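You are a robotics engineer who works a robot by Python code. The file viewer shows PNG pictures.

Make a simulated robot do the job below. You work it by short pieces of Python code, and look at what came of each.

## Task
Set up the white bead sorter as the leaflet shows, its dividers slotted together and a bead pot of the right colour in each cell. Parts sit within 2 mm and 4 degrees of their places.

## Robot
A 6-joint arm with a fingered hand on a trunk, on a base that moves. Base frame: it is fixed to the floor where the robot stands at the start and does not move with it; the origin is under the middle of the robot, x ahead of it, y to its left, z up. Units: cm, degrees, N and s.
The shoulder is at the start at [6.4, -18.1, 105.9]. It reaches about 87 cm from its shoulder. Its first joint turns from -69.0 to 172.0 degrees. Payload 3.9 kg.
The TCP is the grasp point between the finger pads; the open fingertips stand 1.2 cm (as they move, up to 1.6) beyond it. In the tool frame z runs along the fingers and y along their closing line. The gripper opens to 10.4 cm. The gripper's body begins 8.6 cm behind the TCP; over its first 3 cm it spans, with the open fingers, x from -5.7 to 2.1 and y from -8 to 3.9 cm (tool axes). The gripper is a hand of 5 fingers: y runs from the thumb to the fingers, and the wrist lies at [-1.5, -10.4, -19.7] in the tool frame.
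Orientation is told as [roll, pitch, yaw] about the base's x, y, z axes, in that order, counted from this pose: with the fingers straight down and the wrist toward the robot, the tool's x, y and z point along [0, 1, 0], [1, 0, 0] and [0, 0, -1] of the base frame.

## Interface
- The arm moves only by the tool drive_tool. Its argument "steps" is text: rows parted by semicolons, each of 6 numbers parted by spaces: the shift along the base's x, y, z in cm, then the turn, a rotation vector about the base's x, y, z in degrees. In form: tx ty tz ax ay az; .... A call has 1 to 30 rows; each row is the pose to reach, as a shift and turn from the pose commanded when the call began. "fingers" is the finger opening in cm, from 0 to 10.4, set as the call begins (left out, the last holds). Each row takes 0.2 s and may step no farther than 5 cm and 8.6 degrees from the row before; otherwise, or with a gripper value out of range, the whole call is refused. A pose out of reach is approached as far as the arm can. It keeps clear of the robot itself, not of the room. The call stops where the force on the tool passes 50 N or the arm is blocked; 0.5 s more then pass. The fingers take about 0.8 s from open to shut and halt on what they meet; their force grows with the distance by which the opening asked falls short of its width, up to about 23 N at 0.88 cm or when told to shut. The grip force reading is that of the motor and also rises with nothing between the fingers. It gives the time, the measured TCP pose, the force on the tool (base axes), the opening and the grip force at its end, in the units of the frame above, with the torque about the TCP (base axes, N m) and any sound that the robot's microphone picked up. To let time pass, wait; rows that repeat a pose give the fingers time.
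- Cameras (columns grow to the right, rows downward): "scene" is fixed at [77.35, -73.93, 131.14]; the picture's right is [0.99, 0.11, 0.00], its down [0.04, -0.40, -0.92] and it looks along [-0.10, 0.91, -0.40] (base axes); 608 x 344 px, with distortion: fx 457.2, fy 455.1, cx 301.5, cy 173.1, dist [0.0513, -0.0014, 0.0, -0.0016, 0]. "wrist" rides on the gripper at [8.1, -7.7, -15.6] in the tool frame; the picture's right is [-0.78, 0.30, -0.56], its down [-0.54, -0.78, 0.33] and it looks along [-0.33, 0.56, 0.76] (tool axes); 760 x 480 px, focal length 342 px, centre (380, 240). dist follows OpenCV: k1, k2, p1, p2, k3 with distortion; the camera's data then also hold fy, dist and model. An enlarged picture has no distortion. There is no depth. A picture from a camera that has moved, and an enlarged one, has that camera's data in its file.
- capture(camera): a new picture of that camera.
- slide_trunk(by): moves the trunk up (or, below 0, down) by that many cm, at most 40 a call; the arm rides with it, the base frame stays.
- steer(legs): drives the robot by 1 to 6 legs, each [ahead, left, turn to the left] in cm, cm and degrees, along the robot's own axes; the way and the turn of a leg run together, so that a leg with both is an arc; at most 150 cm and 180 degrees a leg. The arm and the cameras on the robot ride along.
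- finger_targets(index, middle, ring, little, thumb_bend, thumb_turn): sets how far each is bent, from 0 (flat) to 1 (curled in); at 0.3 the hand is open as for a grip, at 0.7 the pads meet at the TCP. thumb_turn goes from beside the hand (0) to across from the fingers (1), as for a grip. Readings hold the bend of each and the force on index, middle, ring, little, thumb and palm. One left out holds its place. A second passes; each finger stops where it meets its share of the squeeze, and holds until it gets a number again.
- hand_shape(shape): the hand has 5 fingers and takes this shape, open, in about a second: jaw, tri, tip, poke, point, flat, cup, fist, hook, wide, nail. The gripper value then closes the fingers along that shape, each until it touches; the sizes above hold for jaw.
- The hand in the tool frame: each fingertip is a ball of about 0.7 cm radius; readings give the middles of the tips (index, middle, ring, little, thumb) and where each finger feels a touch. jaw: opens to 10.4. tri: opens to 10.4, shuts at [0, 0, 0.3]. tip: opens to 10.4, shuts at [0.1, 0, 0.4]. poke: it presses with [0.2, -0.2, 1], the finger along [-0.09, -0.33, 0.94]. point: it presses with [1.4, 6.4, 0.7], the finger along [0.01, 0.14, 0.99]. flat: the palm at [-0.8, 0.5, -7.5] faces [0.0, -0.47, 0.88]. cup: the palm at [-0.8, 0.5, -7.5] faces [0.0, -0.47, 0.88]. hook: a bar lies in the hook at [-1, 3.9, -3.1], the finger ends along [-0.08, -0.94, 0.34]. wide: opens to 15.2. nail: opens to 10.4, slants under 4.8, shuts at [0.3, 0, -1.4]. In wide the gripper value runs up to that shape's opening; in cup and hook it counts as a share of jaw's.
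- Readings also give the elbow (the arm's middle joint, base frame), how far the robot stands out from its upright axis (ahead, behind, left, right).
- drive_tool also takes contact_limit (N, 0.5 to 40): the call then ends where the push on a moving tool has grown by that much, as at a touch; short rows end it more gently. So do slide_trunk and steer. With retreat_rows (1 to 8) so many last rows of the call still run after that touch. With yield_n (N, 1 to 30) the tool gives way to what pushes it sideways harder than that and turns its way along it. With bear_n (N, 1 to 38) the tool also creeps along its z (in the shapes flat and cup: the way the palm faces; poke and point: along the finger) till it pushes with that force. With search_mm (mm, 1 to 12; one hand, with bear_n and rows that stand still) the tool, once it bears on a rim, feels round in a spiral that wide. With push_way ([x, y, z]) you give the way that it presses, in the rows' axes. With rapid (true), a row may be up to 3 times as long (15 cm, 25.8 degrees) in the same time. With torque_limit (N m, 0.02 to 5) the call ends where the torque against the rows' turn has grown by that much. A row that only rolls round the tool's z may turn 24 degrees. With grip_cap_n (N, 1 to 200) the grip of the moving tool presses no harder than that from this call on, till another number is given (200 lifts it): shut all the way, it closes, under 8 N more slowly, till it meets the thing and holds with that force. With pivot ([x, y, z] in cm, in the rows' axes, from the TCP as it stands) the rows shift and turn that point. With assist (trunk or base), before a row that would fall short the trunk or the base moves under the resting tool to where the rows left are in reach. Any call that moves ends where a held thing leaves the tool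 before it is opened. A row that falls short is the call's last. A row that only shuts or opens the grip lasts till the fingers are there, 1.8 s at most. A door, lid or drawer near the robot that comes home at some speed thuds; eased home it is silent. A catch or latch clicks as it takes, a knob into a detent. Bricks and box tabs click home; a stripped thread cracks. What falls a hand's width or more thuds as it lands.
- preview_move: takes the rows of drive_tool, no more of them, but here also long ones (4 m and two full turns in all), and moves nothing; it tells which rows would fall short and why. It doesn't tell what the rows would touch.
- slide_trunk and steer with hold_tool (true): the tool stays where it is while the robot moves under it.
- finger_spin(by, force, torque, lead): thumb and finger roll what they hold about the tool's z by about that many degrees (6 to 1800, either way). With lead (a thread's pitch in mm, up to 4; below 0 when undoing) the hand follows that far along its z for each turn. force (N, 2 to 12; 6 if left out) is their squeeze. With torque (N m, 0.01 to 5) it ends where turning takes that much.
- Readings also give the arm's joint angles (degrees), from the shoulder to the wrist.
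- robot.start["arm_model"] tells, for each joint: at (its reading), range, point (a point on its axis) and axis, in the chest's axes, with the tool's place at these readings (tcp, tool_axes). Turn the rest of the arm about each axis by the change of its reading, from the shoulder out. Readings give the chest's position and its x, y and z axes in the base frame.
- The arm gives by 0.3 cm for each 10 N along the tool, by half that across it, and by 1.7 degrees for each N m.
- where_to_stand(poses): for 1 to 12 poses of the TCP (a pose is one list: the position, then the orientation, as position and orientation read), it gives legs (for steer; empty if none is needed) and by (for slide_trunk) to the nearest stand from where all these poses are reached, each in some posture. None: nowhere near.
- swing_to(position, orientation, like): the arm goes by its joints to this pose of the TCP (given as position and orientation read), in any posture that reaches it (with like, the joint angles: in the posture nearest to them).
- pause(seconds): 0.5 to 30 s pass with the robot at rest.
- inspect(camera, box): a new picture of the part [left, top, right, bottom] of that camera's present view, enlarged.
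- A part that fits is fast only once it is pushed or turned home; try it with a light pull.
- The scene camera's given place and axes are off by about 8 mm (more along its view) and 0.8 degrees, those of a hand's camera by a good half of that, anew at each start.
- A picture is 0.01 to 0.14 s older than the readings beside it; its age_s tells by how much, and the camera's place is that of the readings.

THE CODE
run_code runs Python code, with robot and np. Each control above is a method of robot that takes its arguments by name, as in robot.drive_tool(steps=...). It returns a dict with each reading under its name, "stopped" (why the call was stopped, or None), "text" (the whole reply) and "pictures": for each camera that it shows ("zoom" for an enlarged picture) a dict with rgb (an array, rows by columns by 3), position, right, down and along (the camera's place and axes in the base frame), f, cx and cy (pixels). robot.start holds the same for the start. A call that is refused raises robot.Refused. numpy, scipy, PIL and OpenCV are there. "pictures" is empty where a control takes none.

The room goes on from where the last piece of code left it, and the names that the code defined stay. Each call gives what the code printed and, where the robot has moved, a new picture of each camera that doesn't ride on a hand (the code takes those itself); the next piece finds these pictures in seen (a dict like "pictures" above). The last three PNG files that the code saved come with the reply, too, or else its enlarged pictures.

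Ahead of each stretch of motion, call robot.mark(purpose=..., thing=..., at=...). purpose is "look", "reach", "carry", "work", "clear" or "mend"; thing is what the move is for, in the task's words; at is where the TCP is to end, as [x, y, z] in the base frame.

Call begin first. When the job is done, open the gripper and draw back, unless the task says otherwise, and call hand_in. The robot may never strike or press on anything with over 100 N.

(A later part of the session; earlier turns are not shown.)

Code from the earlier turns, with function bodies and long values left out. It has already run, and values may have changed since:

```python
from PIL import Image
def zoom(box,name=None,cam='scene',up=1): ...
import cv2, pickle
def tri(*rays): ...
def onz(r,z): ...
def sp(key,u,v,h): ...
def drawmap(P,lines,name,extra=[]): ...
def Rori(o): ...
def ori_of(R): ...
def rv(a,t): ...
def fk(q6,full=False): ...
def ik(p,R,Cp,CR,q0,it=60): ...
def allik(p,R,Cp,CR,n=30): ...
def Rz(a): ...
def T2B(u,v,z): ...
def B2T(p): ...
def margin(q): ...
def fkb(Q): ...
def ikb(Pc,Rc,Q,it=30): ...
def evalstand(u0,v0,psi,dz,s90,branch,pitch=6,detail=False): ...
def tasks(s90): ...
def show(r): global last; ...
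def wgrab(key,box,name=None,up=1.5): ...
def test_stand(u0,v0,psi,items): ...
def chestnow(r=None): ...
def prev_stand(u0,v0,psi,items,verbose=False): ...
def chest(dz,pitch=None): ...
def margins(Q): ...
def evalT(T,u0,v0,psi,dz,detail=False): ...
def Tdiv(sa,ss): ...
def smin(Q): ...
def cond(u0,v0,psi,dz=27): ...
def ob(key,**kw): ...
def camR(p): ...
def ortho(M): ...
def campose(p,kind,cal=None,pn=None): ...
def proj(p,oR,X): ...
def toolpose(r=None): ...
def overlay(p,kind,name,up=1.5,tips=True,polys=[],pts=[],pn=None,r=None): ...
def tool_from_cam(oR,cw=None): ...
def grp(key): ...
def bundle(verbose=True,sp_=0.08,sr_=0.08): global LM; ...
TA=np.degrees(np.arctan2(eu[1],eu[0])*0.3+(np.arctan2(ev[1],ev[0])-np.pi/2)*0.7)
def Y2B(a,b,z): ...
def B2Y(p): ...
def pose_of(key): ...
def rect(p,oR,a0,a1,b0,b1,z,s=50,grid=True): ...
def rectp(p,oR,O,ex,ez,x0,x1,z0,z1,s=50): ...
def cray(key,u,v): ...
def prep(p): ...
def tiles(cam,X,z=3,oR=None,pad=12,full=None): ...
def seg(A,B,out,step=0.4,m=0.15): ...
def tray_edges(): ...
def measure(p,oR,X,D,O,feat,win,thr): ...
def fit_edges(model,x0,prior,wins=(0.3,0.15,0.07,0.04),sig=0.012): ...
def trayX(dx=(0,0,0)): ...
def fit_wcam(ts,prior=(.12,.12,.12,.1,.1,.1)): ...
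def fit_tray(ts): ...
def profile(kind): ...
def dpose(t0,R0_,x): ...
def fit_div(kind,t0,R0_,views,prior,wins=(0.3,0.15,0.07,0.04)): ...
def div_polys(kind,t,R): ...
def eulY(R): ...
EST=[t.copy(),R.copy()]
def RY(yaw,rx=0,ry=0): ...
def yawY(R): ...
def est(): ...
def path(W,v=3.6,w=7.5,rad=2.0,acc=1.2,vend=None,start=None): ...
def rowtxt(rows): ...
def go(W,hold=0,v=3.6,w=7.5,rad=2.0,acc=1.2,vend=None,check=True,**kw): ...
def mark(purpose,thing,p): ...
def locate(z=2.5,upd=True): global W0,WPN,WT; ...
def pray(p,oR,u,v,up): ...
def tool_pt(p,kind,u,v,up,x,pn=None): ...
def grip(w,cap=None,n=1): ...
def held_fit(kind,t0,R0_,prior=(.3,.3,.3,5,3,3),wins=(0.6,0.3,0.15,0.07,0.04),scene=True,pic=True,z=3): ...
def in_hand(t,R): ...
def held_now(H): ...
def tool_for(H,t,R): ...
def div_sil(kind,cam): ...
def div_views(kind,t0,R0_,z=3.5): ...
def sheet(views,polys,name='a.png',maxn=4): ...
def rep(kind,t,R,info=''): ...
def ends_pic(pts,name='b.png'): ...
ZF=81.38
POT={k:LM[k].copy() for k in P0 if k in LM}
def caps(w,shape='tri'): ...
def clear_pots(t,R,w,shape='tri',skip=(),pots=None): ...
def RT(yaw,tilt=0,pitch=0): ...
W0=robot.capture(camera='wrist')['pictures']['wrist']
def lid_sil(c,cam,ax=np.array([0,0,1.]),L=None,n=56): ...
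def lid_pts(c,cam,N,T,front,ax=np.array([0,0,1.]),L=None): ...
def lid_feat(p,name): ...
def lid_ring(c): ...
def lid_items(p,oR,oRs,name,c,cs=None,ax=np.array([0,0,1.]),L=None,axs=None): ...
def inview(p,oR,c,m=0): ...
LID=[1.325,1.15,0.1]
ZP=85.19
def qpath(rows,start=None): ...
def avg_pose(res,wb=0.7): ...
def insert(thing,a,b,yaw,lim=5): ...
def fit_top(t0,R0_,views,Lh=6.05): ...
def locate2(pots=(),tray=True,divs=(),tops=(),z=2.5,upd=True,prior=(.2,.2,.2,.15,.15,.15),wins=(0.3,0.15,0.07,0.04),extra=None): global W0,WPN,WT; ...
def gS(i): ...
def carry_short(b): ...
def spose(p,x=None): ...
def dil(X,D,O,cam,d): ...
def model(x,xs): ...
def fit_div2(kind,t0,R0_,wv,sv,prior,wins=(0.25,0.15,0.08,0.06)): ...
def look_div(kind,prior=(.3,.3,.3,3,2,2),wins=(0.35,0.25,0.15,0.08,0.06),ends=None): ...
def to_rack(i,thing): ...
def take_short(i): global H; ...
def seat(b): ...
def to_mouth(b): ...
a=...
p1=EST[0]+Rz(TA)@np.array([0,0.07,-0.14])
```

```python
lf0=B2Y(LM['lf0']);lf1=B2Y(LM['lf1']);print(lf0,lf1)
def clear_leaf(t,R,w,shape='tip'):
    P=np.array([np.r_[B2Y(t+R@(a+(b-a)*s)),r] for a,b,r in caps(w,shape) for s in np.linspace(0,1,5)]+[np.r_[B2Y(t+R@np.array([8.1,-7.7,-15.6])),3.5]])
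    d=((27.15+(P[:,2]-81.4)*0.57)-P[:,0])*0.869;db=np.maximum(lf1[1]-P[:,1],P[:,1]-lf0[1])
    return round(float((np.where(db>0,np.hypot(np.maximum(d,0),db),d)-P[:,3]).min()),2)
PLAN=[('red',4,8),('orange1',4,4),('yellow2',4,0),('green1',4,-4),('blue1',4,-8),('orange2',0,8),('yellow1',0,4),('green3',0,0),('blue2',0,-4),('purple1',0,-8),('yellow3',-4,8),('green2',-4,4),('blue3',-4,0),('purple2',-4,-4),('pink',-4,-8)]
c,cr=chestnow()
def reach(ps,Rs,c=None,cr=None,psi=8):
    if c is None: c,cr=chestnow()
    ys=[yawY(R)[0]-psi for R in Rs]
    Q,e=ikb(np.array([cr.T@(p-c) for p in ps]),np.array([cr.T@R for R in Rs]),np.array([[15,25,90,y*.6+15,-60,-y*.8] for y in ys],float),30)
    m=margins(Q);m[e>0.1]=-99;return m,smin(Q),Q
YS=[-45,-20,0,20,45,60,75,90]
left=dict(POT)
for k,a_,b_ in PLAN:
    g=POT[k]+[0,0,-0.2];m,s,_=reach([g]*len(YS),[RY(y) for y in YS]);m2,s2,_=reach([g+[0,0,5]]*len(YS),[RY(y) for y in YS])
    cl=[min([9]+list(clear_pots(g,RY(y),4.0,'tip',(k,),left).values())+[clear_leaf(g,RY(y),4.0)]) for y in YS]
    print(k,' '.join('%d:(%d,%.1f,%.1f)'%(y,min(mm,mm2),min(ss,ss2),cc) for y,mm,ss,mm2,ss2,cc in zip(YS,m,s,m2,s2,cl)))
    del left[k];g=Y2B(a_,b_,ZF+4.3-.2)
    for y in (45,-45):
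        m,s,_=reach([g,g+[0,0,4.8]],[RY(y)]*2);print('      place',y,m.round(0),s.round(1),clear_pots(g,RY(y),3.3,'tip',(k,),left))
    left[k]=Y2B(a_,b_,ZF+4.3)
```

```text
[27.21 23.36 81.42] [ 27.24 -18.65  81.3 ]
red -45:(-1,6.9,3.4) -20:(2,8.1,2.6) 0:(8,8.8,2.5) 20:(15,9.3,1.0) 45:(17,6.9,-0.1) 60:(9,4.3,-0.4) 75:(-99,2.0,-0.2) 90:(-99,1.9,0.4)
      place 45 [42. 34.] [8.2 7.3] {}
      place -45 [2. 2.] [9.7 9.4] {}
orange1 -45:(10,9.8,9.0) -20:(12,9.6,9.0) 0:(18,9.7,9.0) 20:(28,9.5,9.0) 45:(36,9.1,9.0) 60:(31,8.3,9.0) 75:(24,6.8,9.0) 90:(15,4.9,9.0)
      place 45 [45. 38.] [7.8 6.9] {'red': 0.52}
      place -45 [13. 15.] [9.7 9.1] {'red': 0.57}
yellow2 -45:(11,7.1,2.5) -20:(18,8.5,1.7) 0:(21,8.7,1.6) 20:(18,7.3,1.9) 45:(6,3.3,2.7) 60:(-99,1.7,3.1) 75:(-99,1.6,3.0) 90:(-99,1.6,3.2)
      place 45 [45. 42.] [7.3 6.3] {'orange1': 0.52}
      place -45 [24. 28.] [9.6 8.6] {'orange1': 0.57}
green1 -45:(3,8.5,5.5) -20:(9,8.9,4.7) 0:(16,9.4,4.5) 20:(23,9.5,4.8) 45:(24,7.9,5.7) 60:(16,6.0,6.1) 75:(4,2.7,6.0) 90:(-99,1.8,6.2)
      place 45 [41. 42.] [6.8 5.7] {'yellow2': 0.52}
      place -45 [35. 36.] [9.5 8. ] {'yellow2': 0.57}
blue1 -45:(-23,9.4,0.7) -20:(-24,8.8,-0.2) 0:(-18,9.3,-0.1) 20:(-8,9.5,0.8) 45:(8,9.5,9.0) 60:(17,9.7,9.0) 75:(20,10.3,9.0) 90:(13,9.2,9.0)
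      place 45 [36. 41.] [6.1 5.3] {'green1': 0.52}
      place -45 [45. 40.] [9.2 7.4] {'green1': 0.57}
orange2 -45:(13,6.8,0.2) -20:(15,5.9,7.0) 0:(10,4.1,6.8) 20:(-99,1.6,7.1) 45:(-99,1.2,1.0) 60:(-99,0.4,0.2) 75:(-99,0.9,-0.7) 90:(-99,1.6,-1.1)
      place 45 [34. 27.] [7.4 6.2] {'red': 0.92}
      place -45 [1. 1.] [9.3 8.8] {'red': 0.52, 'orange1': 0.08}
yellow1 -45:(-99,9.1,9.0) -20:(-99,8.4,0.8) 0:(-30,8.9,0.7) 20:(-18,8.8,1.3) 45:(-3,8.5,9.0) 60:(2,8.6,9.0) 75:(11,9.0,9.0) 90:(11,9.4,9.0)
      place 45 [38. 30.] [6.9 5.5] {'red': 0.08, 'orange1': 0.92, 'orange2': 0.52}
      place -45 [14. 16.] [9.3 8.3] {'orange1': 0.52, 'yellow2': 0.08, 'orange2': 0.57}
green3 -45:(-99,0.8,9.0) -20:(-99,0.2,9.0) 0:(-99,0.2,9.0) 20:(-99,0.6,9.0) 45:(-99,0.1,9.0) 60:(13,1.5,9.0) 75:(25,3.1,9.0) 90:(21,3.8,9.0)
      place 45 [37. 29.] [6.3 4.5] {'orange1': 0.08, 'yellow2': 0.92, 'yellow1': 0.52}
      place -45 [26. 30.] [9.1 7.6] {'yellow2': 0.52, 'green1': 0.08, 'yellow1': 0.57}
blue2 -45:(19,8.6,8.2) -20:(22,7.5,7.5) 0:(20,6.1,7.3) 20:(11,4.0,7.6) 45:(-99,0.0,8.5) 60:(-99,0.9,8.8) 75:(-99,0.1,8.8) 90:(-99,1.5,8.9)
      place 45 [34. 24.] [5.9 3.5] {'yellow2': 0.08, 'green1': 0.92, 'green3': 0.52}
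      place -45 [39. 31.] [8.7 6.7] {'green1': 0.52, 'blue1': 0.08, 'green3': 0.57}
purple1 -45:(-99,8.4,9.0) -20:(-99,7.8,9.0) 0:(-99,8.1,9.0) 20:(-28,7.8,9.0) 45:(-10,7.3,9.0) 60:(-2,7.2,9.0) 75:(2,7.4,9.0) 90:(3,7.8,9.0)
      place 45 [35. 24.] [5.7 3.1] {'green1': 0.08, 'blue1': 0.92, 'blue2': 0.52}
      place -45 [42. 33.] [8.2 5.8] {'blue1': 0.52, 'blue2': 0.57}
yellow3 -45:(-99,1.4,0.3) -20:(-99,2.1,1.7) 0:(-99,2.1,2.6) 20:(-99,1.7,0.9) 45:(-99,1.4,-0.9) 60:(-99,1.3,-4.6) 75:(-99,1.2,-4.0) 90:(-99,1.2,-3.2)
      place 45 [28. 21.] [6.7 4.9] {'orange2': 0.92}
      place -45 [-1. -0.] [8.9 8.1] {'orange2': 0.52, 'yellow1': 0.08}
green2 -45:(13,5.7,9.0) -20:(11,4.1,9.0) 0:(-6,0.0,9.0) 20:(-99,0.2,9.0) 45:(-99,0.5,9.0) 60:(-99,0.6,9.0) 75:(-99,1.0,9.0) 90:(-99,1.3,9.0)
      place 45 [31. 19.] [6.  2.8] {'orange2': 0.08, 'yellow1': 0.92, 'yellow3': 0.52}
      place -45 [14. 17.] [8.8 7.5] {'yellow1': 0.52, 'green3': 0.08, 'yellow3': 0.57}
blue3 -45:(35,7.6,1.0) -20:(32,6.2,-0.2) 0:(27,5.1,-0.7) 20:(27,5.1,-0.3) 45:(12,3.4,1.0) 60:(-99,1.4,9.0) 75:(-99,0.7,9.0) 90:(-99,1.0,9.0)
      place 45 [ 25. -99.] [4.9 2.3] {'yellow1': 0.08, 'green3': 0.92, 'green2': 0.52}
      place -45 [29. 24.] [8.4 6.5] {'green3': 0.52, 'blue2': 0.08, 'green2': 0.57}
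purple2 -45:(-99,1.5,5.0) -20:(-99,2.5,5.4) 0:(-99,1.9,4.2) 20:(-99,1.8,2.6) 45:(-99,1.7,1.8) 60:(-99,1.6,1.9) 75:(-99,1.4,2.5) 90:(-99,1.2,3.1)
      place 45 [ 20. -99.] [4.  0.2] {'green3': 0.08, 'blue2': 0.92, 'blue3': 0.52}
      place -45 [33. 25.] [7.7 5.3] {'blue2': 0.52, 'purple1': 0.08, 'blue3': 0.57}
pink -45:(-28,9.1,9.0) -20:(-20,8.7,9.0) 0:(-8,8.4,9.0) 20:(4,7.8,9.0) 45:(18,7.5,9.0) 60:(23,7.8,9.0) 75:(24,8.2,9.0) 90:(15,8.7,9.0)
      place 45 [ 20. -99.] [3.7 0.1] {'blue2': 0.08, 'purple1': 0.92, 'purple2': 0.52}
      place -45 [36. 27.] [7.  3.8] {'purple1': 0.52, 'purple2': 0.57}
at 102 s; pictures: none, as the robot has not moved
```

```python
TILT=-4
def gP(k,yaw): return np.r_[POT[k][:2],ZP-0.17],RT(yaw,TILT)
g,Rg=gP('red',15);print(clear_pots(g,Rg,3.9,'tip',('red',)),clear_leaf(g,Rg,3.9))
mark('clear','short divider',EST[0]+[0,0,5]);grip(1.0)
r=go([(EST[0]+[0,0,2.5],EST[1]),(Y2B(3,7.5,89.5),RT(78,TILT))],rad=1.5)
mark('reach','red bead pot',g)
r=robot.hand_shape(shape='tip');show(r);print(r['fingertips'])
W=[(g+[0,0,4.8],Rg),(g+[0,0,2.0],Rg)];qpath(path(W))
r=go(W,fingers=3.9,rad=1.5);print(r['fingertips'])
locate2(['red','green1','yellow2'],False)
p=robot.inspect(camera='wrist',box=[260,190,500,400])['pictures']['zoom'];overlay(p,'w','a.png',1.5,polys=lid_ring(POT['red']),pn=WPN)
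p=zoom([285,115,385,190]);overlay(p,'s','b.png',2)
```

```text
{'green1': 1.3} 2.9
stopped: None | t 103.6 pos [58.53, 13.19, 83.83] ori [-0.4, -5.8, 113.5] T [59.17 -9.9  83.83] yawT 91.3
  F [0.4, -0.2, -0.3] tq [0.01, -0.02, -0.01] w 1.0 gf 0.1 ff [0.1, 0.0, 0.0, 0.1, 0.1, 0.1] q [4.5, 38.4, 0.0, 85.3, 80.7, -87.2, -86.3]
  extra {'mean force': [-0.09, 0.26, 0.64], "joints allow a turn about the tool's z of": [210.0, -40.0]}
  tips [[0.93, 1.32, 0.51], [-0.9, 1.12, 0.4], [-2.48, -0.71, -5.79], [-3.64, -0.76, -6.43], [0.0, -1.32, 0.28]]
stopped: None | t 105.0 pos [60.46, 15.82, 89.49] ori [0.1, -4.1, 100.8] T [61.96 -8.2  89.49] yawT 78.6
  F [-0.2, 0.4, -0.3] tq [0.0, -0.01, 0.0] w 1.0 gf 0.0 ff [0.0, 0.1, 0.0, 0.0, 0.0, 0.0] q [3.2, 42.2, 0.0, 97.2, 79.7, -80.7, -65.2]
  extra {"joints allow a turn about the tool's z of": [180.0, -40.0]}
stopped: None | t 105.9 pos [60.45, 15.81, 89.47] ori [0.0, -4.1, 101.0] T [61.94 -8.2  89.47] yawT 78.8
  F [-0.2, -0.8, -0.3] tq [0.0, -0.02, 0.01] w 9.22 gf 0.0 ff [0.1, 0.0, 0.0, 0.0, 0.0, 0.0] q [3.2, 42.2, 0.0, 97.2, 79.8, -80.7, -65.3]
[[0.09, 5.92, 0.21], [-0.91, -0.35, -4.67], [-2.53, -0.69, -5.57], [-3.58, -0.78, -5.98], [0.04, -5.85, 0.24]]
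rows 12 max e 0.01 min margin 14 smin 7.8 max dq [3. 5. 6. 9. 4. 7.] end [ 26.   1.  71.   7. -56.  -9.]
stopped: None | t 109.5 pos [72.66, 35.3, 86.99] ori [0.1, -4.2, 37.8] T [80.61  5.23 86.99] yawT 15.6
  F [1.3, 0.7, 0.5] tq [-0.02, 0.0, 0.02] w 3.89 gf 0.1 ff [0.1, 0.0, 0.0, 0.0, 0.0, 0.1] q [25.1, 1.6, 0.0, 72.7, 7.2, -56.9, -8.7]
  extra {"joints allow a turn about the tool's z of": [100.0, -60.0]}
[[-0.03, 2.62, 0.42], [-0.81, -0.39, -4.74], [-2.45, -0.71, -5.46], [-3.58, -0.78, -5.98], [-0.01, -2.7, 0.18]]
locate [-0.07  0.2   0.06  0.09  0.15 -0.18] {'n': 145, 'inl': 130, 'sd': array([0.01, 0.01, 0.02, 0.08, 0.11, 0.05])} | diff to EST [ 0.02 -0.01  0.01] [ 0.29 -0.1  -0.41] | to reading [0.16 0.31 0.04]
EST [21.9  20.88 87.03] yaw,rx,ry [14.63  1.3  -3.97]
at 109 s; pictures: scene, a.png, b.png
```

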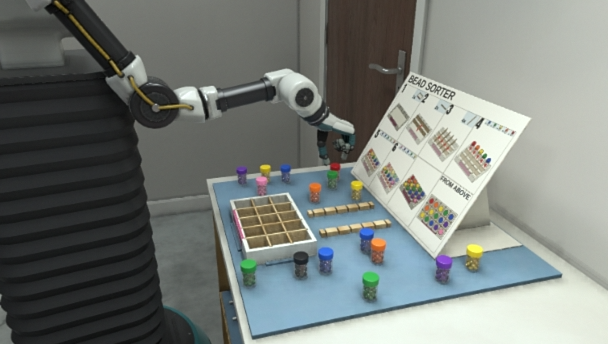

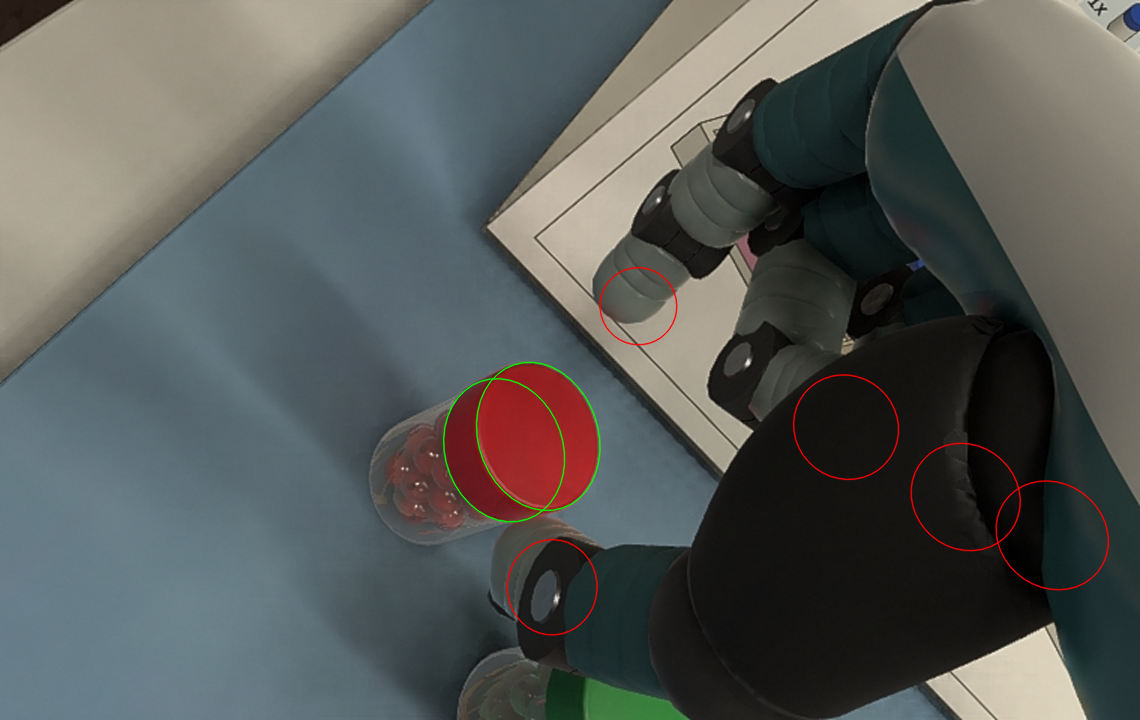

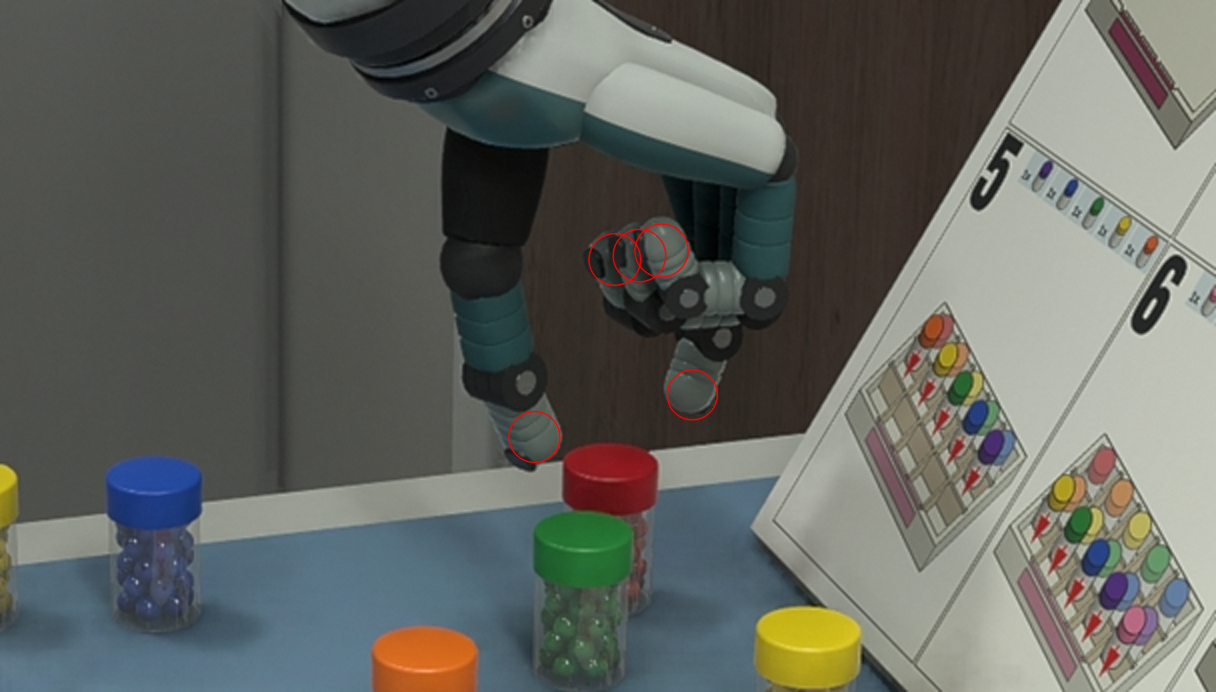

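```python
def gP(k,yaw):
    R=RT(yaw,TILT);return np.r_[POT[k][:2],ZP-0.17]-R[:,0]*0.08,R
GL=[1.27,4.3]
def pot_views(c0,z=6):
    X=np.vstack(lid_ring(c0)+[lid_ring(c0-[0,0,3.2])[1]])
    _,wt=tiles('wrist',X,z*0.7,full=W0,pad=6);_,st=tiles('scene',X,6,pad=4)
    return [(p,campose(p,'w',pn=WPN)) for p in wt[:2]],[(p,spose(p)) for p in st[:1]]
def axis_of(ax0,x):
    a=ax0+np.array([x[0],x[1],0])*np.pi/180;return a/np.linalg.norm(a)
def fit_pot(k,c0,ax0,wv,sv,prior=(.3,.3,.3,3,3),wins=(0.3,0.2,0.1,0.06)):
    def model(x,xs):
        it=[]
        for j,v in enumerate((wv,sv)):
            for p,oR in v:
                c=c0+x[:3]+(oR[1][:,:2]@x[7:9] if j else 0)
                it.append(lid_items(p,oR,oR,k,c,c0+xs[:3],axis_of(ax0,x[3:5]),(LID[0]+x[5+j],LID[1]+x[5+j],LID[2]),axis_of(ax0,xs[3:5])))
        return it
    x,info=fit_edges(model,np.zeros(9),tuple(prior)+(.015,.015,.02,.02),wins,sig=0.012)
    c=c0+x[:3];ax=axis_of(ax0,x[3:5])
    print(k,'lid',B2Y(c),'tilt',np.degrees(ax@Rz(TA))[:2],'foot',B2Y(c-ax*4.3),info['n'],info['inl'],'sd',info['sd'][:5],'nuis',x[5:]);return c,ax
def pot_rings(c,ax):
    e1=np.cross([0,1,0],ax);e1/=np.linalg.norm(e1);e2=np.cross(ax,e1);th=np.linspace(0,6.2832,40)[:,None];N=np.cos(th)*e1+np.sin(th)*e2
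    return [c+N*LID[0],c+N*LID[0]-ax*LID[1],c+N*GL[0]-ax*GL[1]]
UPZ=np.array([0,0,1.])
k='red';g,Rg=gP(k,15);mark('reach','red bead pot',g)
r=go([(g,Rg)],v=0.9,acc=0.5,contact_limit=4)
if not r['stopped']:
    r=grip(0,8);print(r.get('touch'))
    locate2(['green1','yellow2'],False,prior=(.1,.1,.1,.15,.15,.15))
    wv,sv=pot_views(POT[k]);c,ax=fit_pot(k,POT[k],UPZ,wv,sv);print('was',B2Y(POT[k]),'in hand',EST[1].T@(c-EST[0]))
    sheet(wv[:1]+sv,pot_rings(c,ax))
```

```text
stopped: None | t 110.8 pos [72.75, 35.31, 85.04] ori [-0.3, -3.9, 37.8] T [80.7   5.2  85.04] yawT 15.6
  F [-0.2, 0.6, 0.3] tq [0.02, 0.03, 0.03] w 3.89 gf 0.0 ff [0.1, 0.1, 0.0, 0.0, 0.0, 0.0] q [25.3, 1.4, 0.0, 68.7, 6.9, -53.5, -9.2]
  extra {"joints allow a turn about the tool's z of": [90.0, -60.0]}
stopped: None | t 112.4 pos [72.74, 35.28, 85.02] ori [-0.3, -3.9, 37.8] T [80.68  5.18 85.02] yawT 15.6
  F [1.0, 0.2, 1.0] tq [0.02, -0.02, -0.01] w 2.32 gf 8.2 ff [7.5, 0.0, 0.1, 0.0, 7.2, 0.0] q [25.2, 1.4, 0.0, 68.7, 7.0, -53.4, -9.2]
  extra {'mean force': [0.05, -0.05, -0.05], 'touch': [[-0.01, 1.4, 0.44], None, None, None, [0.04, -1.29, 0.26]], "joints allow a turn about the tool's z of": [90.0, -60.0]}
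  tips [[-0.01, 1.91, 0.4], [-0.91, -0.41, -5.35], [-2.51, -0.73, -6.16], [-3.64, -0.75, -6.66], [-0.03, -1.8, 0.32]]
[[-0.01, 1.4, 0.44], None, None, None, [0.04, -1.29, 0.26]]
locate [-0.04  0.23 -0.13  0.09  0.05 -0.14] {'n': 90, 'inl': 83, 'sd': array([0.03, 0.02, 0.04, 0.13, 0.13, 0.06])} | diff to EST [-0.06  0.   -0.09] [-0.24  0.12 -0.32] | to reading [ 0.03  0.29 -0.09]
EST [21.84 20.81 84.93] yaw,rx,ry [14.72  0.78 -3.75]
red lid [21.84 20.9  85.19] tilt [-4.53 -0.11] foot [22.18 20.91 80.91] 100 70 sd [0.02 0.01 0.02 1.24 0.82] nuis [ 0. -0. -0.  0.]
was [21.88 20.89 85.2 ] in hand [ 0.08  0.04 -0.27]
at 112 s; pictures: scene, a.png
```

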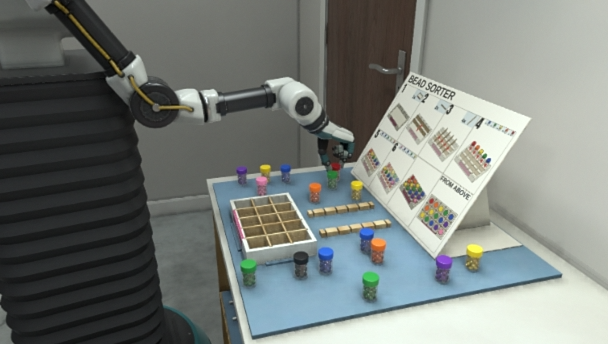

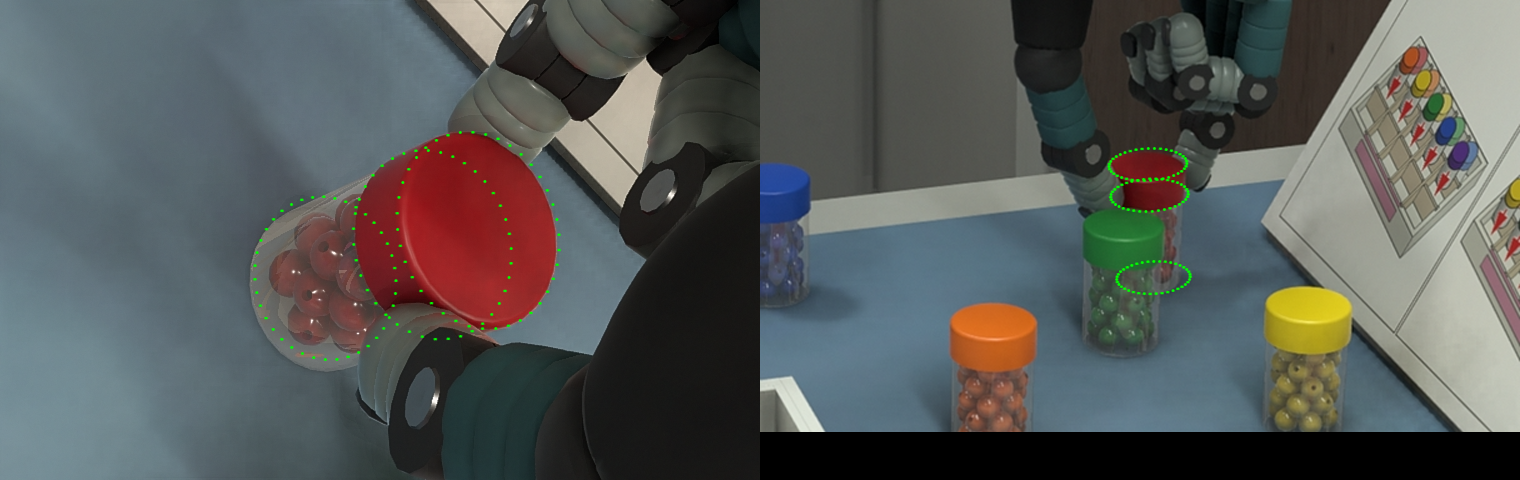

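```python
def visible(X,cam,skip=None,hand=True,w=None):
    ok=np.ones(len(X),bool);d=X-cam;L=np.linalg.norm(d,axis=1);d=d/L[:,None]
    if hand:
        C=caps(last['gripper_width'] if w is None else w,'tip')+[(np.array([0,-4,-5.5]),np.array([0,-4,-10]),1.7)]
        for a,b,rr in C:
            for s in np.linspace(0,1,6):
                q=EST[0]+EST[1]@(a+(b-a)*s)-cam;al=d@q;ok&=~((np.linalg.norm(q-al[:,None]*d,axis=1)<rr+0.1)&(al<L+0.6))
    for k,c in POT.items():
        if k==skip: continue
        for dz in np.linspace(0,2.5,6):
            al=(c[2]-dz-cam[2])/d[:,2];h=cam+al[:,None]*d;ok&=~((np.linalg.norm(h[:,:2]-c[:2],axis=1)<LID[0]+0.1)&(al<L-0.3))
    return ok
def fit_pot(k,c0,ax0,wv,sv,prior=(.3,.3,.3,1,1),wins=(0.3,0.2,0.1,0.06),quiet=False):
    cache={}
    def model(x,xs):
        it=[];key=xs.tobytes()
        for j,v in enumerate((wv,sv)):
            for p,oR in v:
                c=c0+x[:3]+(oR[1][:,:2]@x[7:9] if j else 0)
                I=lid_items(p,oR,oR,k,c,c0+xs[:3],axis_of(ax0,x[3:5]),(LID[0]+x[5+j],LID[1]+x[5+j],LID[2]),axis_of(ax0,xs[3:5]))
                if (key,j) not in cache: cache[key,j]=visible(I[2],oR[0],k)
                m=cache[key,j]
                if m.sum()>3: it.append((p,oR,I[2][m],I[3][m],I[4][m],I[5],I[6]))
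        return it
    x,info=fit_edges(model,np.zeros(9),tuple(prior)+(.015,.015,.02,.02),wins,sig=0.012)
    c=c0+x[:3];ax=axis_of(ax0,x[3:5])
    if not quiet: print(k,'lid',B2Y(c),'tilt',np.degrees(ax@Rz(TA))[:2],'foot',B2Y(c-ax*4.3),info['n'],info['inl'],'sd',info['sd'][:5])
    return c,ax
c,ax=fit_pot(k,POT[k],UPZ,wv,sv,(.3,.3,.3,3,3))
HP=EST[1].T@(POT[k]-EST[0])
ZT=ZF+4.31
def thing(k): return k.rstrip('123')+' bead pot'
def carry_pot(k,a_,b_,yaw=45,gap=0.45,via=[]):
    Rp=RT(yaw,TILT);tp=Y2B(a_,b_,ZT)-Rp@HP
    W=[(np.r_[EST[0][:2],91.2],EST[1])]+via+[(np.r_[tp[:2],91.2],Rp),(tp+[0,0,gap],Rp)];qpath(path(W,3.6,7.5,1.0,vend=0.5))
    mark('carry',thing(k),tp);return go(W,rad=1.0,vend=0.5)
def look_pot(k,zprior=.3,tilt=1,name='a.png'):
    locate2([q for q in PLACED if q!=k],True)
    c0=EST[0]+EST[1]@HP;wv,sv=pot_views(c0);c,ax=fit_pot(k,c0,UPZ,wv,sv,(.3,.3,zprior,tilt,tilt));print('  in hand',EST[1].T@(c-EST[0]))
    sheet(wv[:1]+sv,pot_rings(c,ax),name);return c,ax
PLACED=[]
r=carry_pot(k,4,8);print(r['fingertips'],r.get('touch'))
c,ax=look_pot(k,tilt=2)
```

```text
red lid [21.85 20.9  85.2 ] tilt [-3.55 -0.21] foot [22.12 20.92 80.9 ] 78 57 sd [0.02 0.01 0.02 1.32 0.81]
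rows 12 max e 0.02 min margin 14 smin 7.0 max dq [6. 9. 8. 9. 6. 5.] end [ -7.  37. 103.  59. -58. -35.]
stopped: None | t 116.0 pos [61.3, 16.41, 85.8] ori [0.0, -3.9, 68.5] T [62.96 -7.97 85.8 ] yawT 46.3
  F [0.5, -0.2, -1.0] tq [0.01, 0.0, 0.01] w 2.32 gf 7.9 ff [7.2, 0.0, 0.0, 0.0, 7.2, 0.1] q [-7.1, 37.2, 0.0, 103.8, 58.7, -58.7, -34.8]
  extra {'touch': [[0.0, 1.53, 0.4], None, None, None, [-0.01, -1.25, 0.33]], "joints allow a turn about the tool's z of": [170.0, -80.0]}
[[-0.01, 1.91, 0.4], [-0.89, -0.21, -5.92], [-2.5, -0.52, -6.45], [-3.68, -0.45, -7.01], [-0.03, -1.8, 0.32]] [[0.0, 1.53, 0.4], None, None, None, [-0.01, -1.25, 0.33]]
locate [-0.09  0.19 -0.04 -0.06 -0.01 -0.01] {'n': 195, 'inl': 186, 'sd': array([0.  , 0.01, 0.02, 0.08, 0.13, 0.04])} | diff to EST [ 0.03  0.03 -0.02] [-0.03  0.12  0.52] | to reading [0.11 0.35 0.05]
EST [ 4.03  7.94 85.85] yaw,rx,ry [45.59  2.82 -2.68]
red lid [ 4.02  8.   86.11] tilt [-2.51 -1.4 ] foot [ 4.21  8.11 81.81] 75 73 sd [0.02 0.01 0.02 0.98 0.78]
  in hand [ 0.05  0.05 -0.25]
at 116 s; pictures: scene, a.png
```

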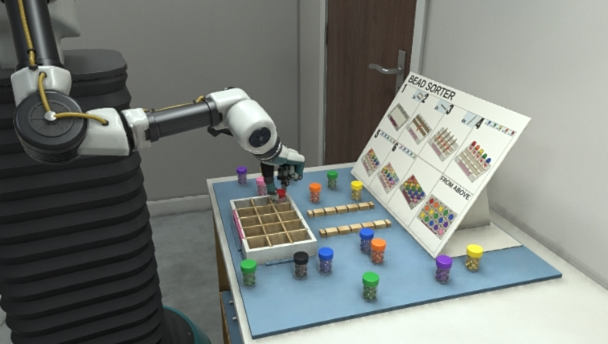

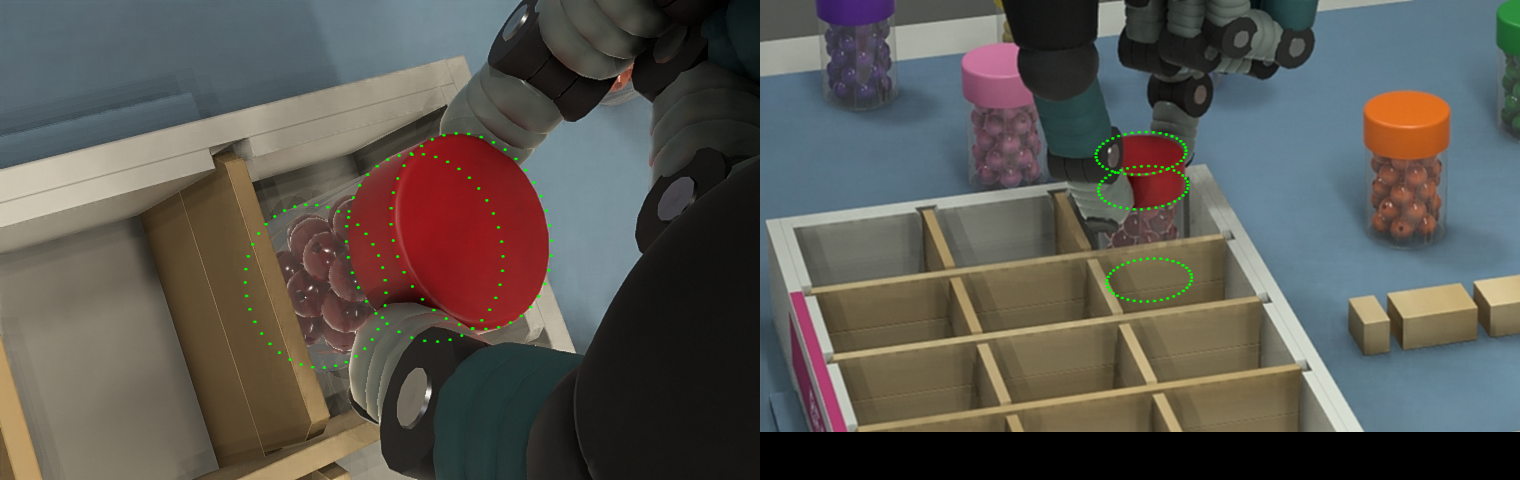

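```python
def set_down(k,c,a_,b_,off=(0,0)):
    d=Y2B(a_+off[0],b_+off[1],ZT-0.05)-c;mark('carry',thing(k),EST[0]+d)
    return go([(EST[0]+d*[1,1,0.4],EST[1]),(EST[0]+d,EST[1])],v=0.3,acc=0.25,rad=0.1,contact_limit=4)
def measure_placed(k,c0,name='a.png',loc=True):
    if loc: locate2([q for q in PLACED if q!=k],True)
    wv,sv=pot_views(c0);c,ax=fit_pot(k,np.r_[c0[:2],ZT],UPZ,wv,sv,(.3,.3,.03,.01,.01));sheet(wv[:1]+sv,pot_rings(c,ax),name);return c
r=set_down(k,c,4,8)
c,ax=look_pot(k,tilt=2,name='b.png')
mark('clear',thing(k),EST[0]+[0,0,3]);r=grip(3.3)
c2=measure_placed(k,c)
fit_pot(k,c2,UPZ,*pot_views(c2),(.3,.3,.3,2,2))
```

```text
stopped: None | t 116.9 pos [61.4, 16.48, 85.45] ori [0.1, -3.9, 68.4] T [63.08 -7.94 85.45] yawT 46.2
  F [0.0, 0.3, 0.7] tq [0.03, 0.0, 0.0] w 2.32 gf 7.5 ff [7.3, 0.0, 0.0, 0.0, 7.3, 0.0] q [-7.0, 36.5, 0.0, 103.0, 58.6, -58.7, -35.5]
  extra {'touch': [[0.02, 1.37, 0.38], None, None, None, [-0.02, -1.33, 0.28]], "joints allow a turn about the tool's z of": [170.0, -80.0]}
locate [ 0.09  0.21 -0.03 -0.01  0.01 -0.01] {'n': 201, 'inl': 180, 'sd': array([0.  , 0.01, 0.02, 0.08, 0.14, 0.04])} | diff to EST [0.03 0.02 0.  ] [-0.03  0.04 -0.02] | to reading [ 0.    0.34 -0.06]
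EST [ 4.04  7.96 85.39] yaw,rx,ry [45.56  2.79 -2.64]
red lid [ 4.03  8.02 85.63] tilt [-3.19 -1.87] foot [ 4.27  8.16 81.34] 75 61 sd [0.02 0.01 0.02 1.18 0.86]
  in hand [ 0.05  0.05 -0.25]
stopped: None | t 118.3 pos [61.41, 16.49, 85.49] ori [0.0, -3.9, 68.5] T [63.09 -7.94 85.49] yawT 46.3
  F [1.1, 2.1, 1.5] tq [-0.01, -0.04, 0.0] w 3.02 gf 0.0 ff [0.0, 0.1, 0.0, 0.1, 2.7, 0.0] q [-7.0, 36.6, 0.0, 103.0, 58.7, -58.5, -35.5]
  extra {'mean force': [0.0, 0.63, 0.73], 'touch': [None, None, None, None, [0.22, -2.51, 1.08]], "joints allow a turn about the tool's z of": [170.0, -80.0]}
  tips [[0.02, 2.22, 0.39], [-0.89, -0.21, -5.92], [-2.5, -0.52, -6.45], [-3.68, -0.45, -7.01], [-0.02, -2.03, 0.32]]
locate [ 0.11  0.21 -0.03  0.    0.01 -0.04] {'n': 192, 'inl': 174, 'sd': array([0.  , 0.01, 0.02, 0.08, 0.14, 0.04])} | diff to EST [0.03 0.   0.04] [ 0.   -0.06  0.01] | to reading [ 0.02  0.34 -0.07]
EST [ 4.08  7.96 85.42] yaw,rx,ry [45.57  2.79 -2.7 ]
red lid [ 4.1   8.09 85.66] tilt [-0. -0.] foot [ 4.1   8.09 81.36] 85 82 sd [0.01 0.01 0.02 0.01 0.01]
red lid [ 4.09  8.08 85.62] tilt [-2.94 -1.36] foot [ 4.31  8.19 81.33] 86 65 sd [0.02 0.01 0.02 1.1  0.74]
at 118 s; pictures: scene, b.png, a.png
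```

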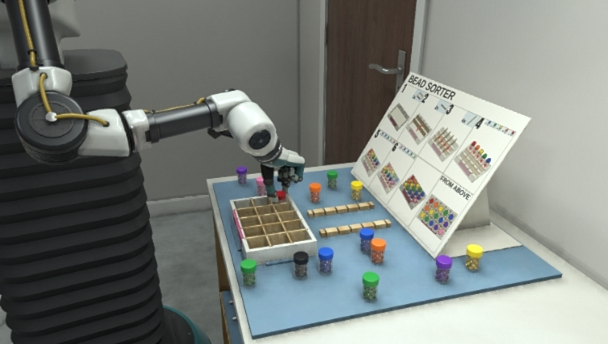

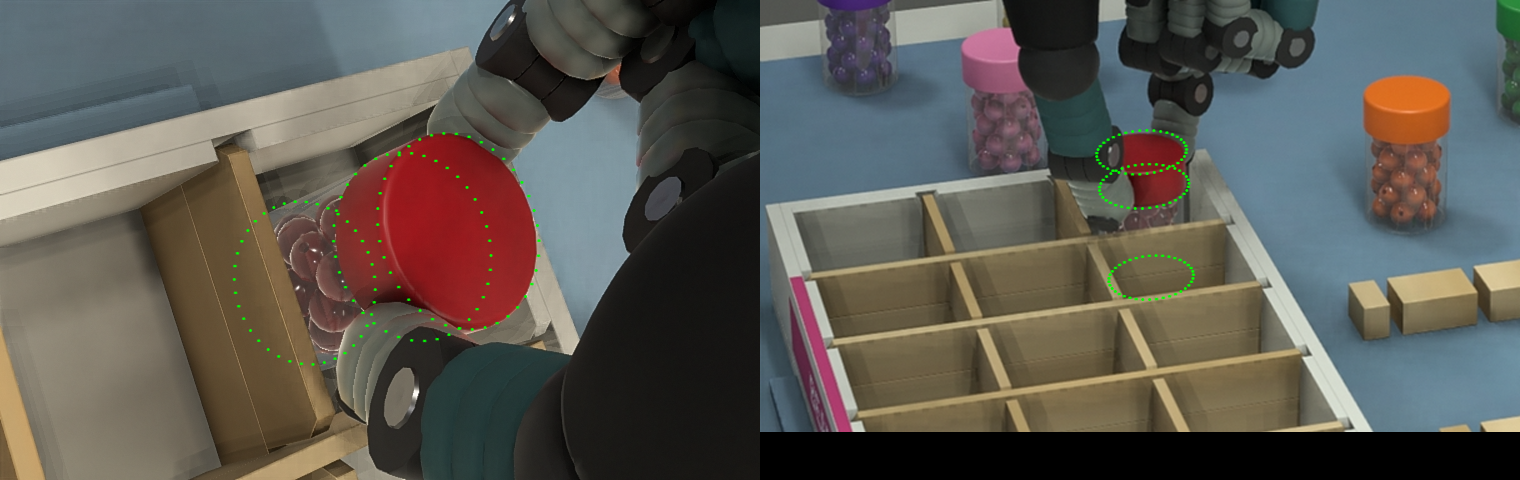

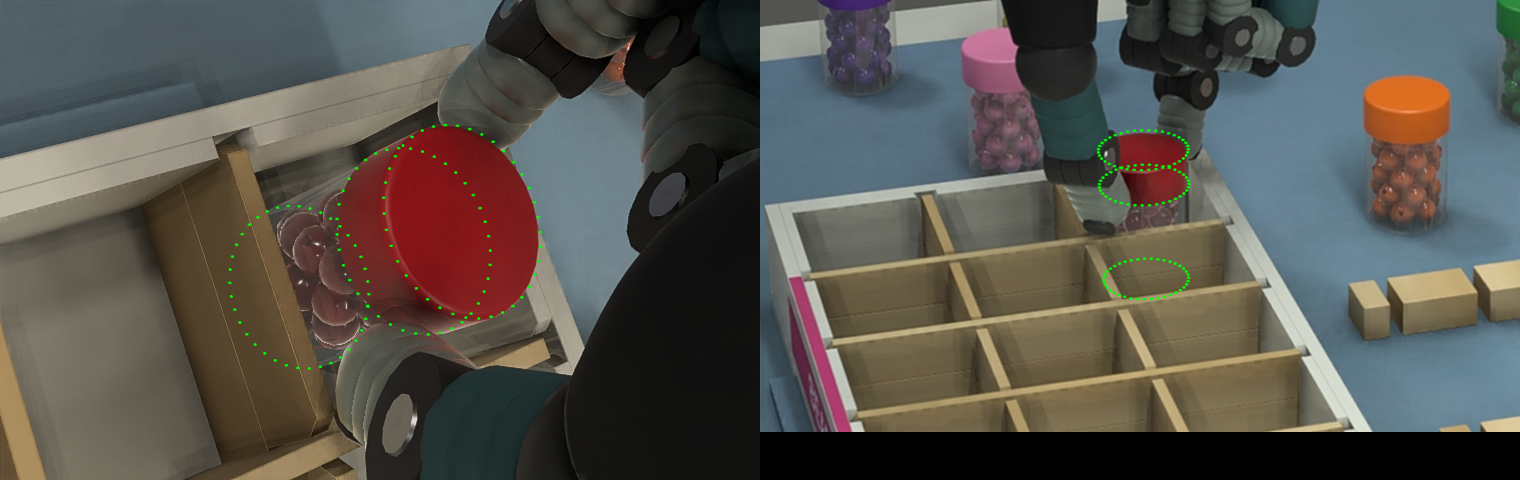

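```python
p=zoom([410,188,466,242]);im=np.asarray(p['rgb']).astype(np.uint8);print(im.shape,p['f'])
p0=zoom([390,170,490,245])
def to_p(u,v): return [((u+.5)/2-.5-p0['cx'])/p0['f']*p['f']+p['cx'],((v+.5)/2-.5-p0['cy'])/p0['f']*p['f']+p['cy']]
src=np.float32([to_p(533,220),to_p(770,411),to_p(617,641),to_p(396,432)]);s=50
dst=np.float32([[1.3,1.3],[22.7,1.3],[22.7,14.7],[1.3,14.7]])*s
o=cv2.warpPerspective(im,cv2.getPerspectiveTransform(src,dst),(24*s,16*s),flags=cv2.INTER_CUBIC)
g_=o.astype(float);sat=(g_.max(2)-g_.min(2))/(g_.max(2)+1)
from scipy import ndimage as ndi
lab,n=ndi.label(ndi.binary_opening(sat>0.3,iterations=15))
for i in range(1,n+1):
    y,x=ndi.center_of_mass(lab==i);print(round(8-y/s,2),round(12-x/s,2),round(np.sqrt((lab==i).sum()/np.pi)/s,2),end=' | ')
for x in (2,6,10,14,18,22): cv2.line(o,(x*s,0),(x*s,40),(255,0,0))
for y in (2,6,10,14): cv2.line(o,(0,y*s),(40,y*s),(255,0,0))
Image.fromarray(o).save('a.png')
```

```text
(346, 608, 3) 2921.6
4.02 8.01 1.37 | 4.01 3.98 1.39 | 4.0 -0.04 1.39 | 3.99 -4.05 1.35 | 3.97 -8.06 1.34 | -0.02 8.01 1.39 | -0.03 3.99 1.4 | -0.04 -0.03 1.35 | -0.04 -4.04 1.34 | -0.05 -8.05 1.32 | -4.05 8.01 1.39 | -4.05 3.99 1.35 | -4.06 -0.03 1.34 | -4.07 -4.04 1.32 | -4.08 -8.04 1.33 |
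at 118 s; pictures: a.png
```

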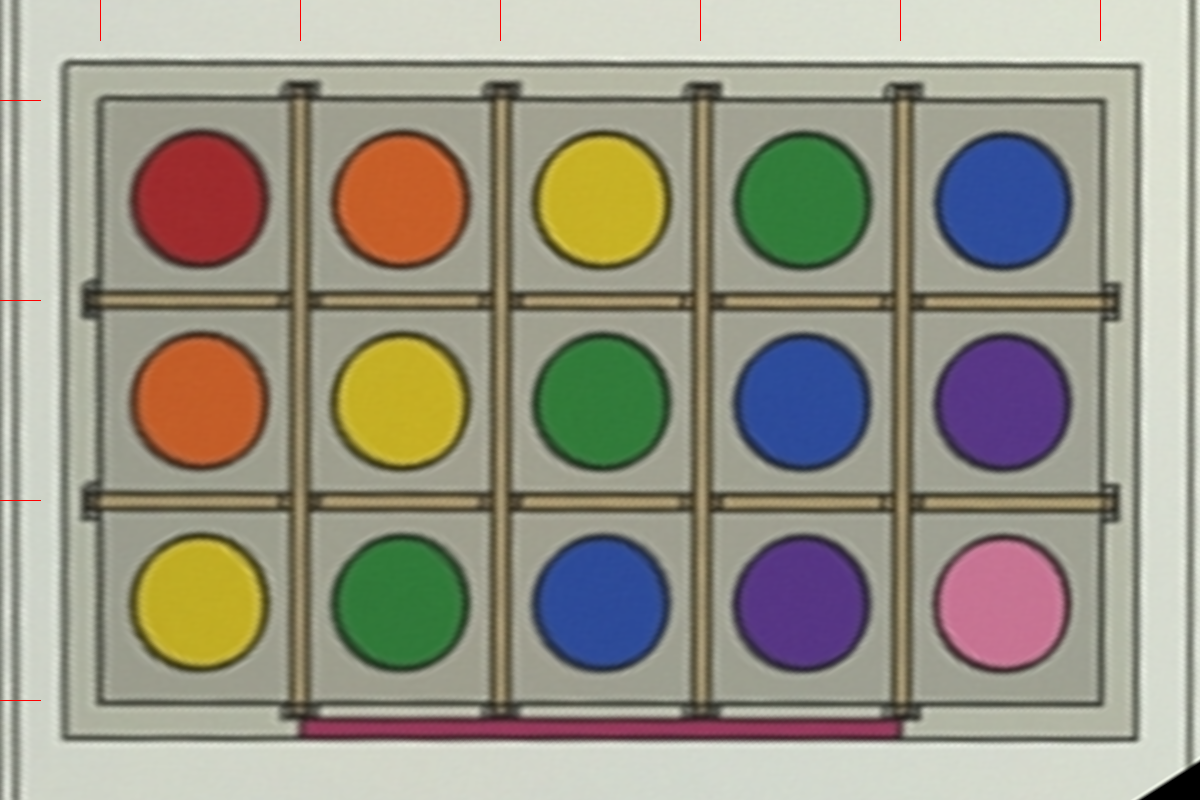

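```python
TILT=-2.5;OPEN=3.7
def gP(k,yaw):
    R=RT(yaw,TILT);return np.r_[POT[k][:2],ZP-0.06]-R[:,0]*0.05,R
POT['red']=c2.copy();PLACED.append('red')
def near_pots(k,n=4): return sorted([q for q in POT if q!=k],key=lambda q:np.linalg.norm(POT[q]-POT[k]))[:n]
def to_pot(k,yaw,via=[],zs=88.6):
    g,Rg=gP(k,yaw);print('clear',clear_pots(g,Rg,OPEN,'tip',(k,)),clear_leaf(g,Rg,OPEN))
    W=[(np.r_[EST[0][:2],zs],EST[1])]+via+[(np.r_[g[:2],zs],Rg),(g,Rg)];qpath(path(W,3.6,7.5,1.0,vend=0.5))
    mark('reach',thing(k),g);r=go(W,rad=1.0,vend=0.5,fingers=OPEN)
    if r['stopped']: return False
    locate2([k]+near_pots(k),np.linalg.norm(B2Y(g)[:2])<22,prior=(.2,.2,.2,.15,.15,.15))
    wv,sv=pot_views(POT[k]);c,ax=fit_pot(k,POT[k],UPZ,wv,sv,(.1,.1,.02,.01,.01));e=EST[1].T@(c-EST[0]);print('  lid in tool frame',e)
    POT[k]=c;sheet(wv[:1]+sv,pot_rings(c,ax),'b.png')
    return abs(e[0]-0.05)<0.22 and abs(e[1])<0.3 and -0.22<e[2]<0.1
def pinch(k):
    global HP
    r=grip(0,8);HP=EST[1].T@(POT[k]-EST[0])
    ok=2.0<r['gripper_width']<2.7 and min(r['finger forces'][0],r['finger forces'][4])>4
    if ok:
        ref=POT.pop(k);POT[k]=ref-[0,0,100]
    return ok
k='orange1';ok=to_pot(k,45);print(ok)
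_,st=tiles('scene',np.vstack(lid_ring(POT['red'])),6,pad=4);fit_pot('red',np.r_[POT['red'][:2],ZT],UPZ,[],[(p,spose(p)) for p in st],(.3,.3,.001,.01,.01))
```

```text
clear {} 11.48
rows 7 max e 0.01 min margin 37 smin 7.6 max dq [8. 6. 7. 4. 6. 3.] end [ 15.  23.  83.  49. -68. -43.]
stopped: None | t 120.6 pos [68.68, 22.56, 85.14] ori [0.0, -2.7, 68.0] T [72.11 -5.06 85.14] yawT 45.8
  F [0.3, -0.3, 0.5] tq [0.0, -0.01, -0.02] w 3.5 gf 0.1 ff [0.0, 0.0, 0.0, 0.0, 0.0, 0.0] q [13.7, 23.8, 0.0, 84.0, 49.3, -67.8, -42.8]
  extra {"joints allow a turn about the tool's z of": [190.0, -70.0]}
locate [ 0.12  0.04  0.    0.11 -0.19  0.06] {'n': 356, 'inl': 271, 'sd': array([0.01, 0.  , 0.01, 0.06, 0.06, 0.03])} | diff to EST [-0.03 -0.08 -0.09] [ 0.37 -0.33  0.13] | to reading [ 0.    0.18 -0.1 ]
EST [13.12 10.56 85.04] yaw,rx,ry [45.17  2.14 -2.09]
orange1 lid [13.11 10.68 85.19] tilt [-0. -0.] foot [13.11 10.68 80.89] 89 81 sd [0.01 0.01 0.01 0.01 0.01]
  lid in tool frame [ 0.08  0.09 -0.14]
True
red lid [ 3.99  7.93 85.69] tilt [-0. -0.] foot [ 3.99  7.93 81.39] 56 56 sd [0.02 0.04 0.   0.01 0.01]
at 121 s; pictures: scene, b.png
```

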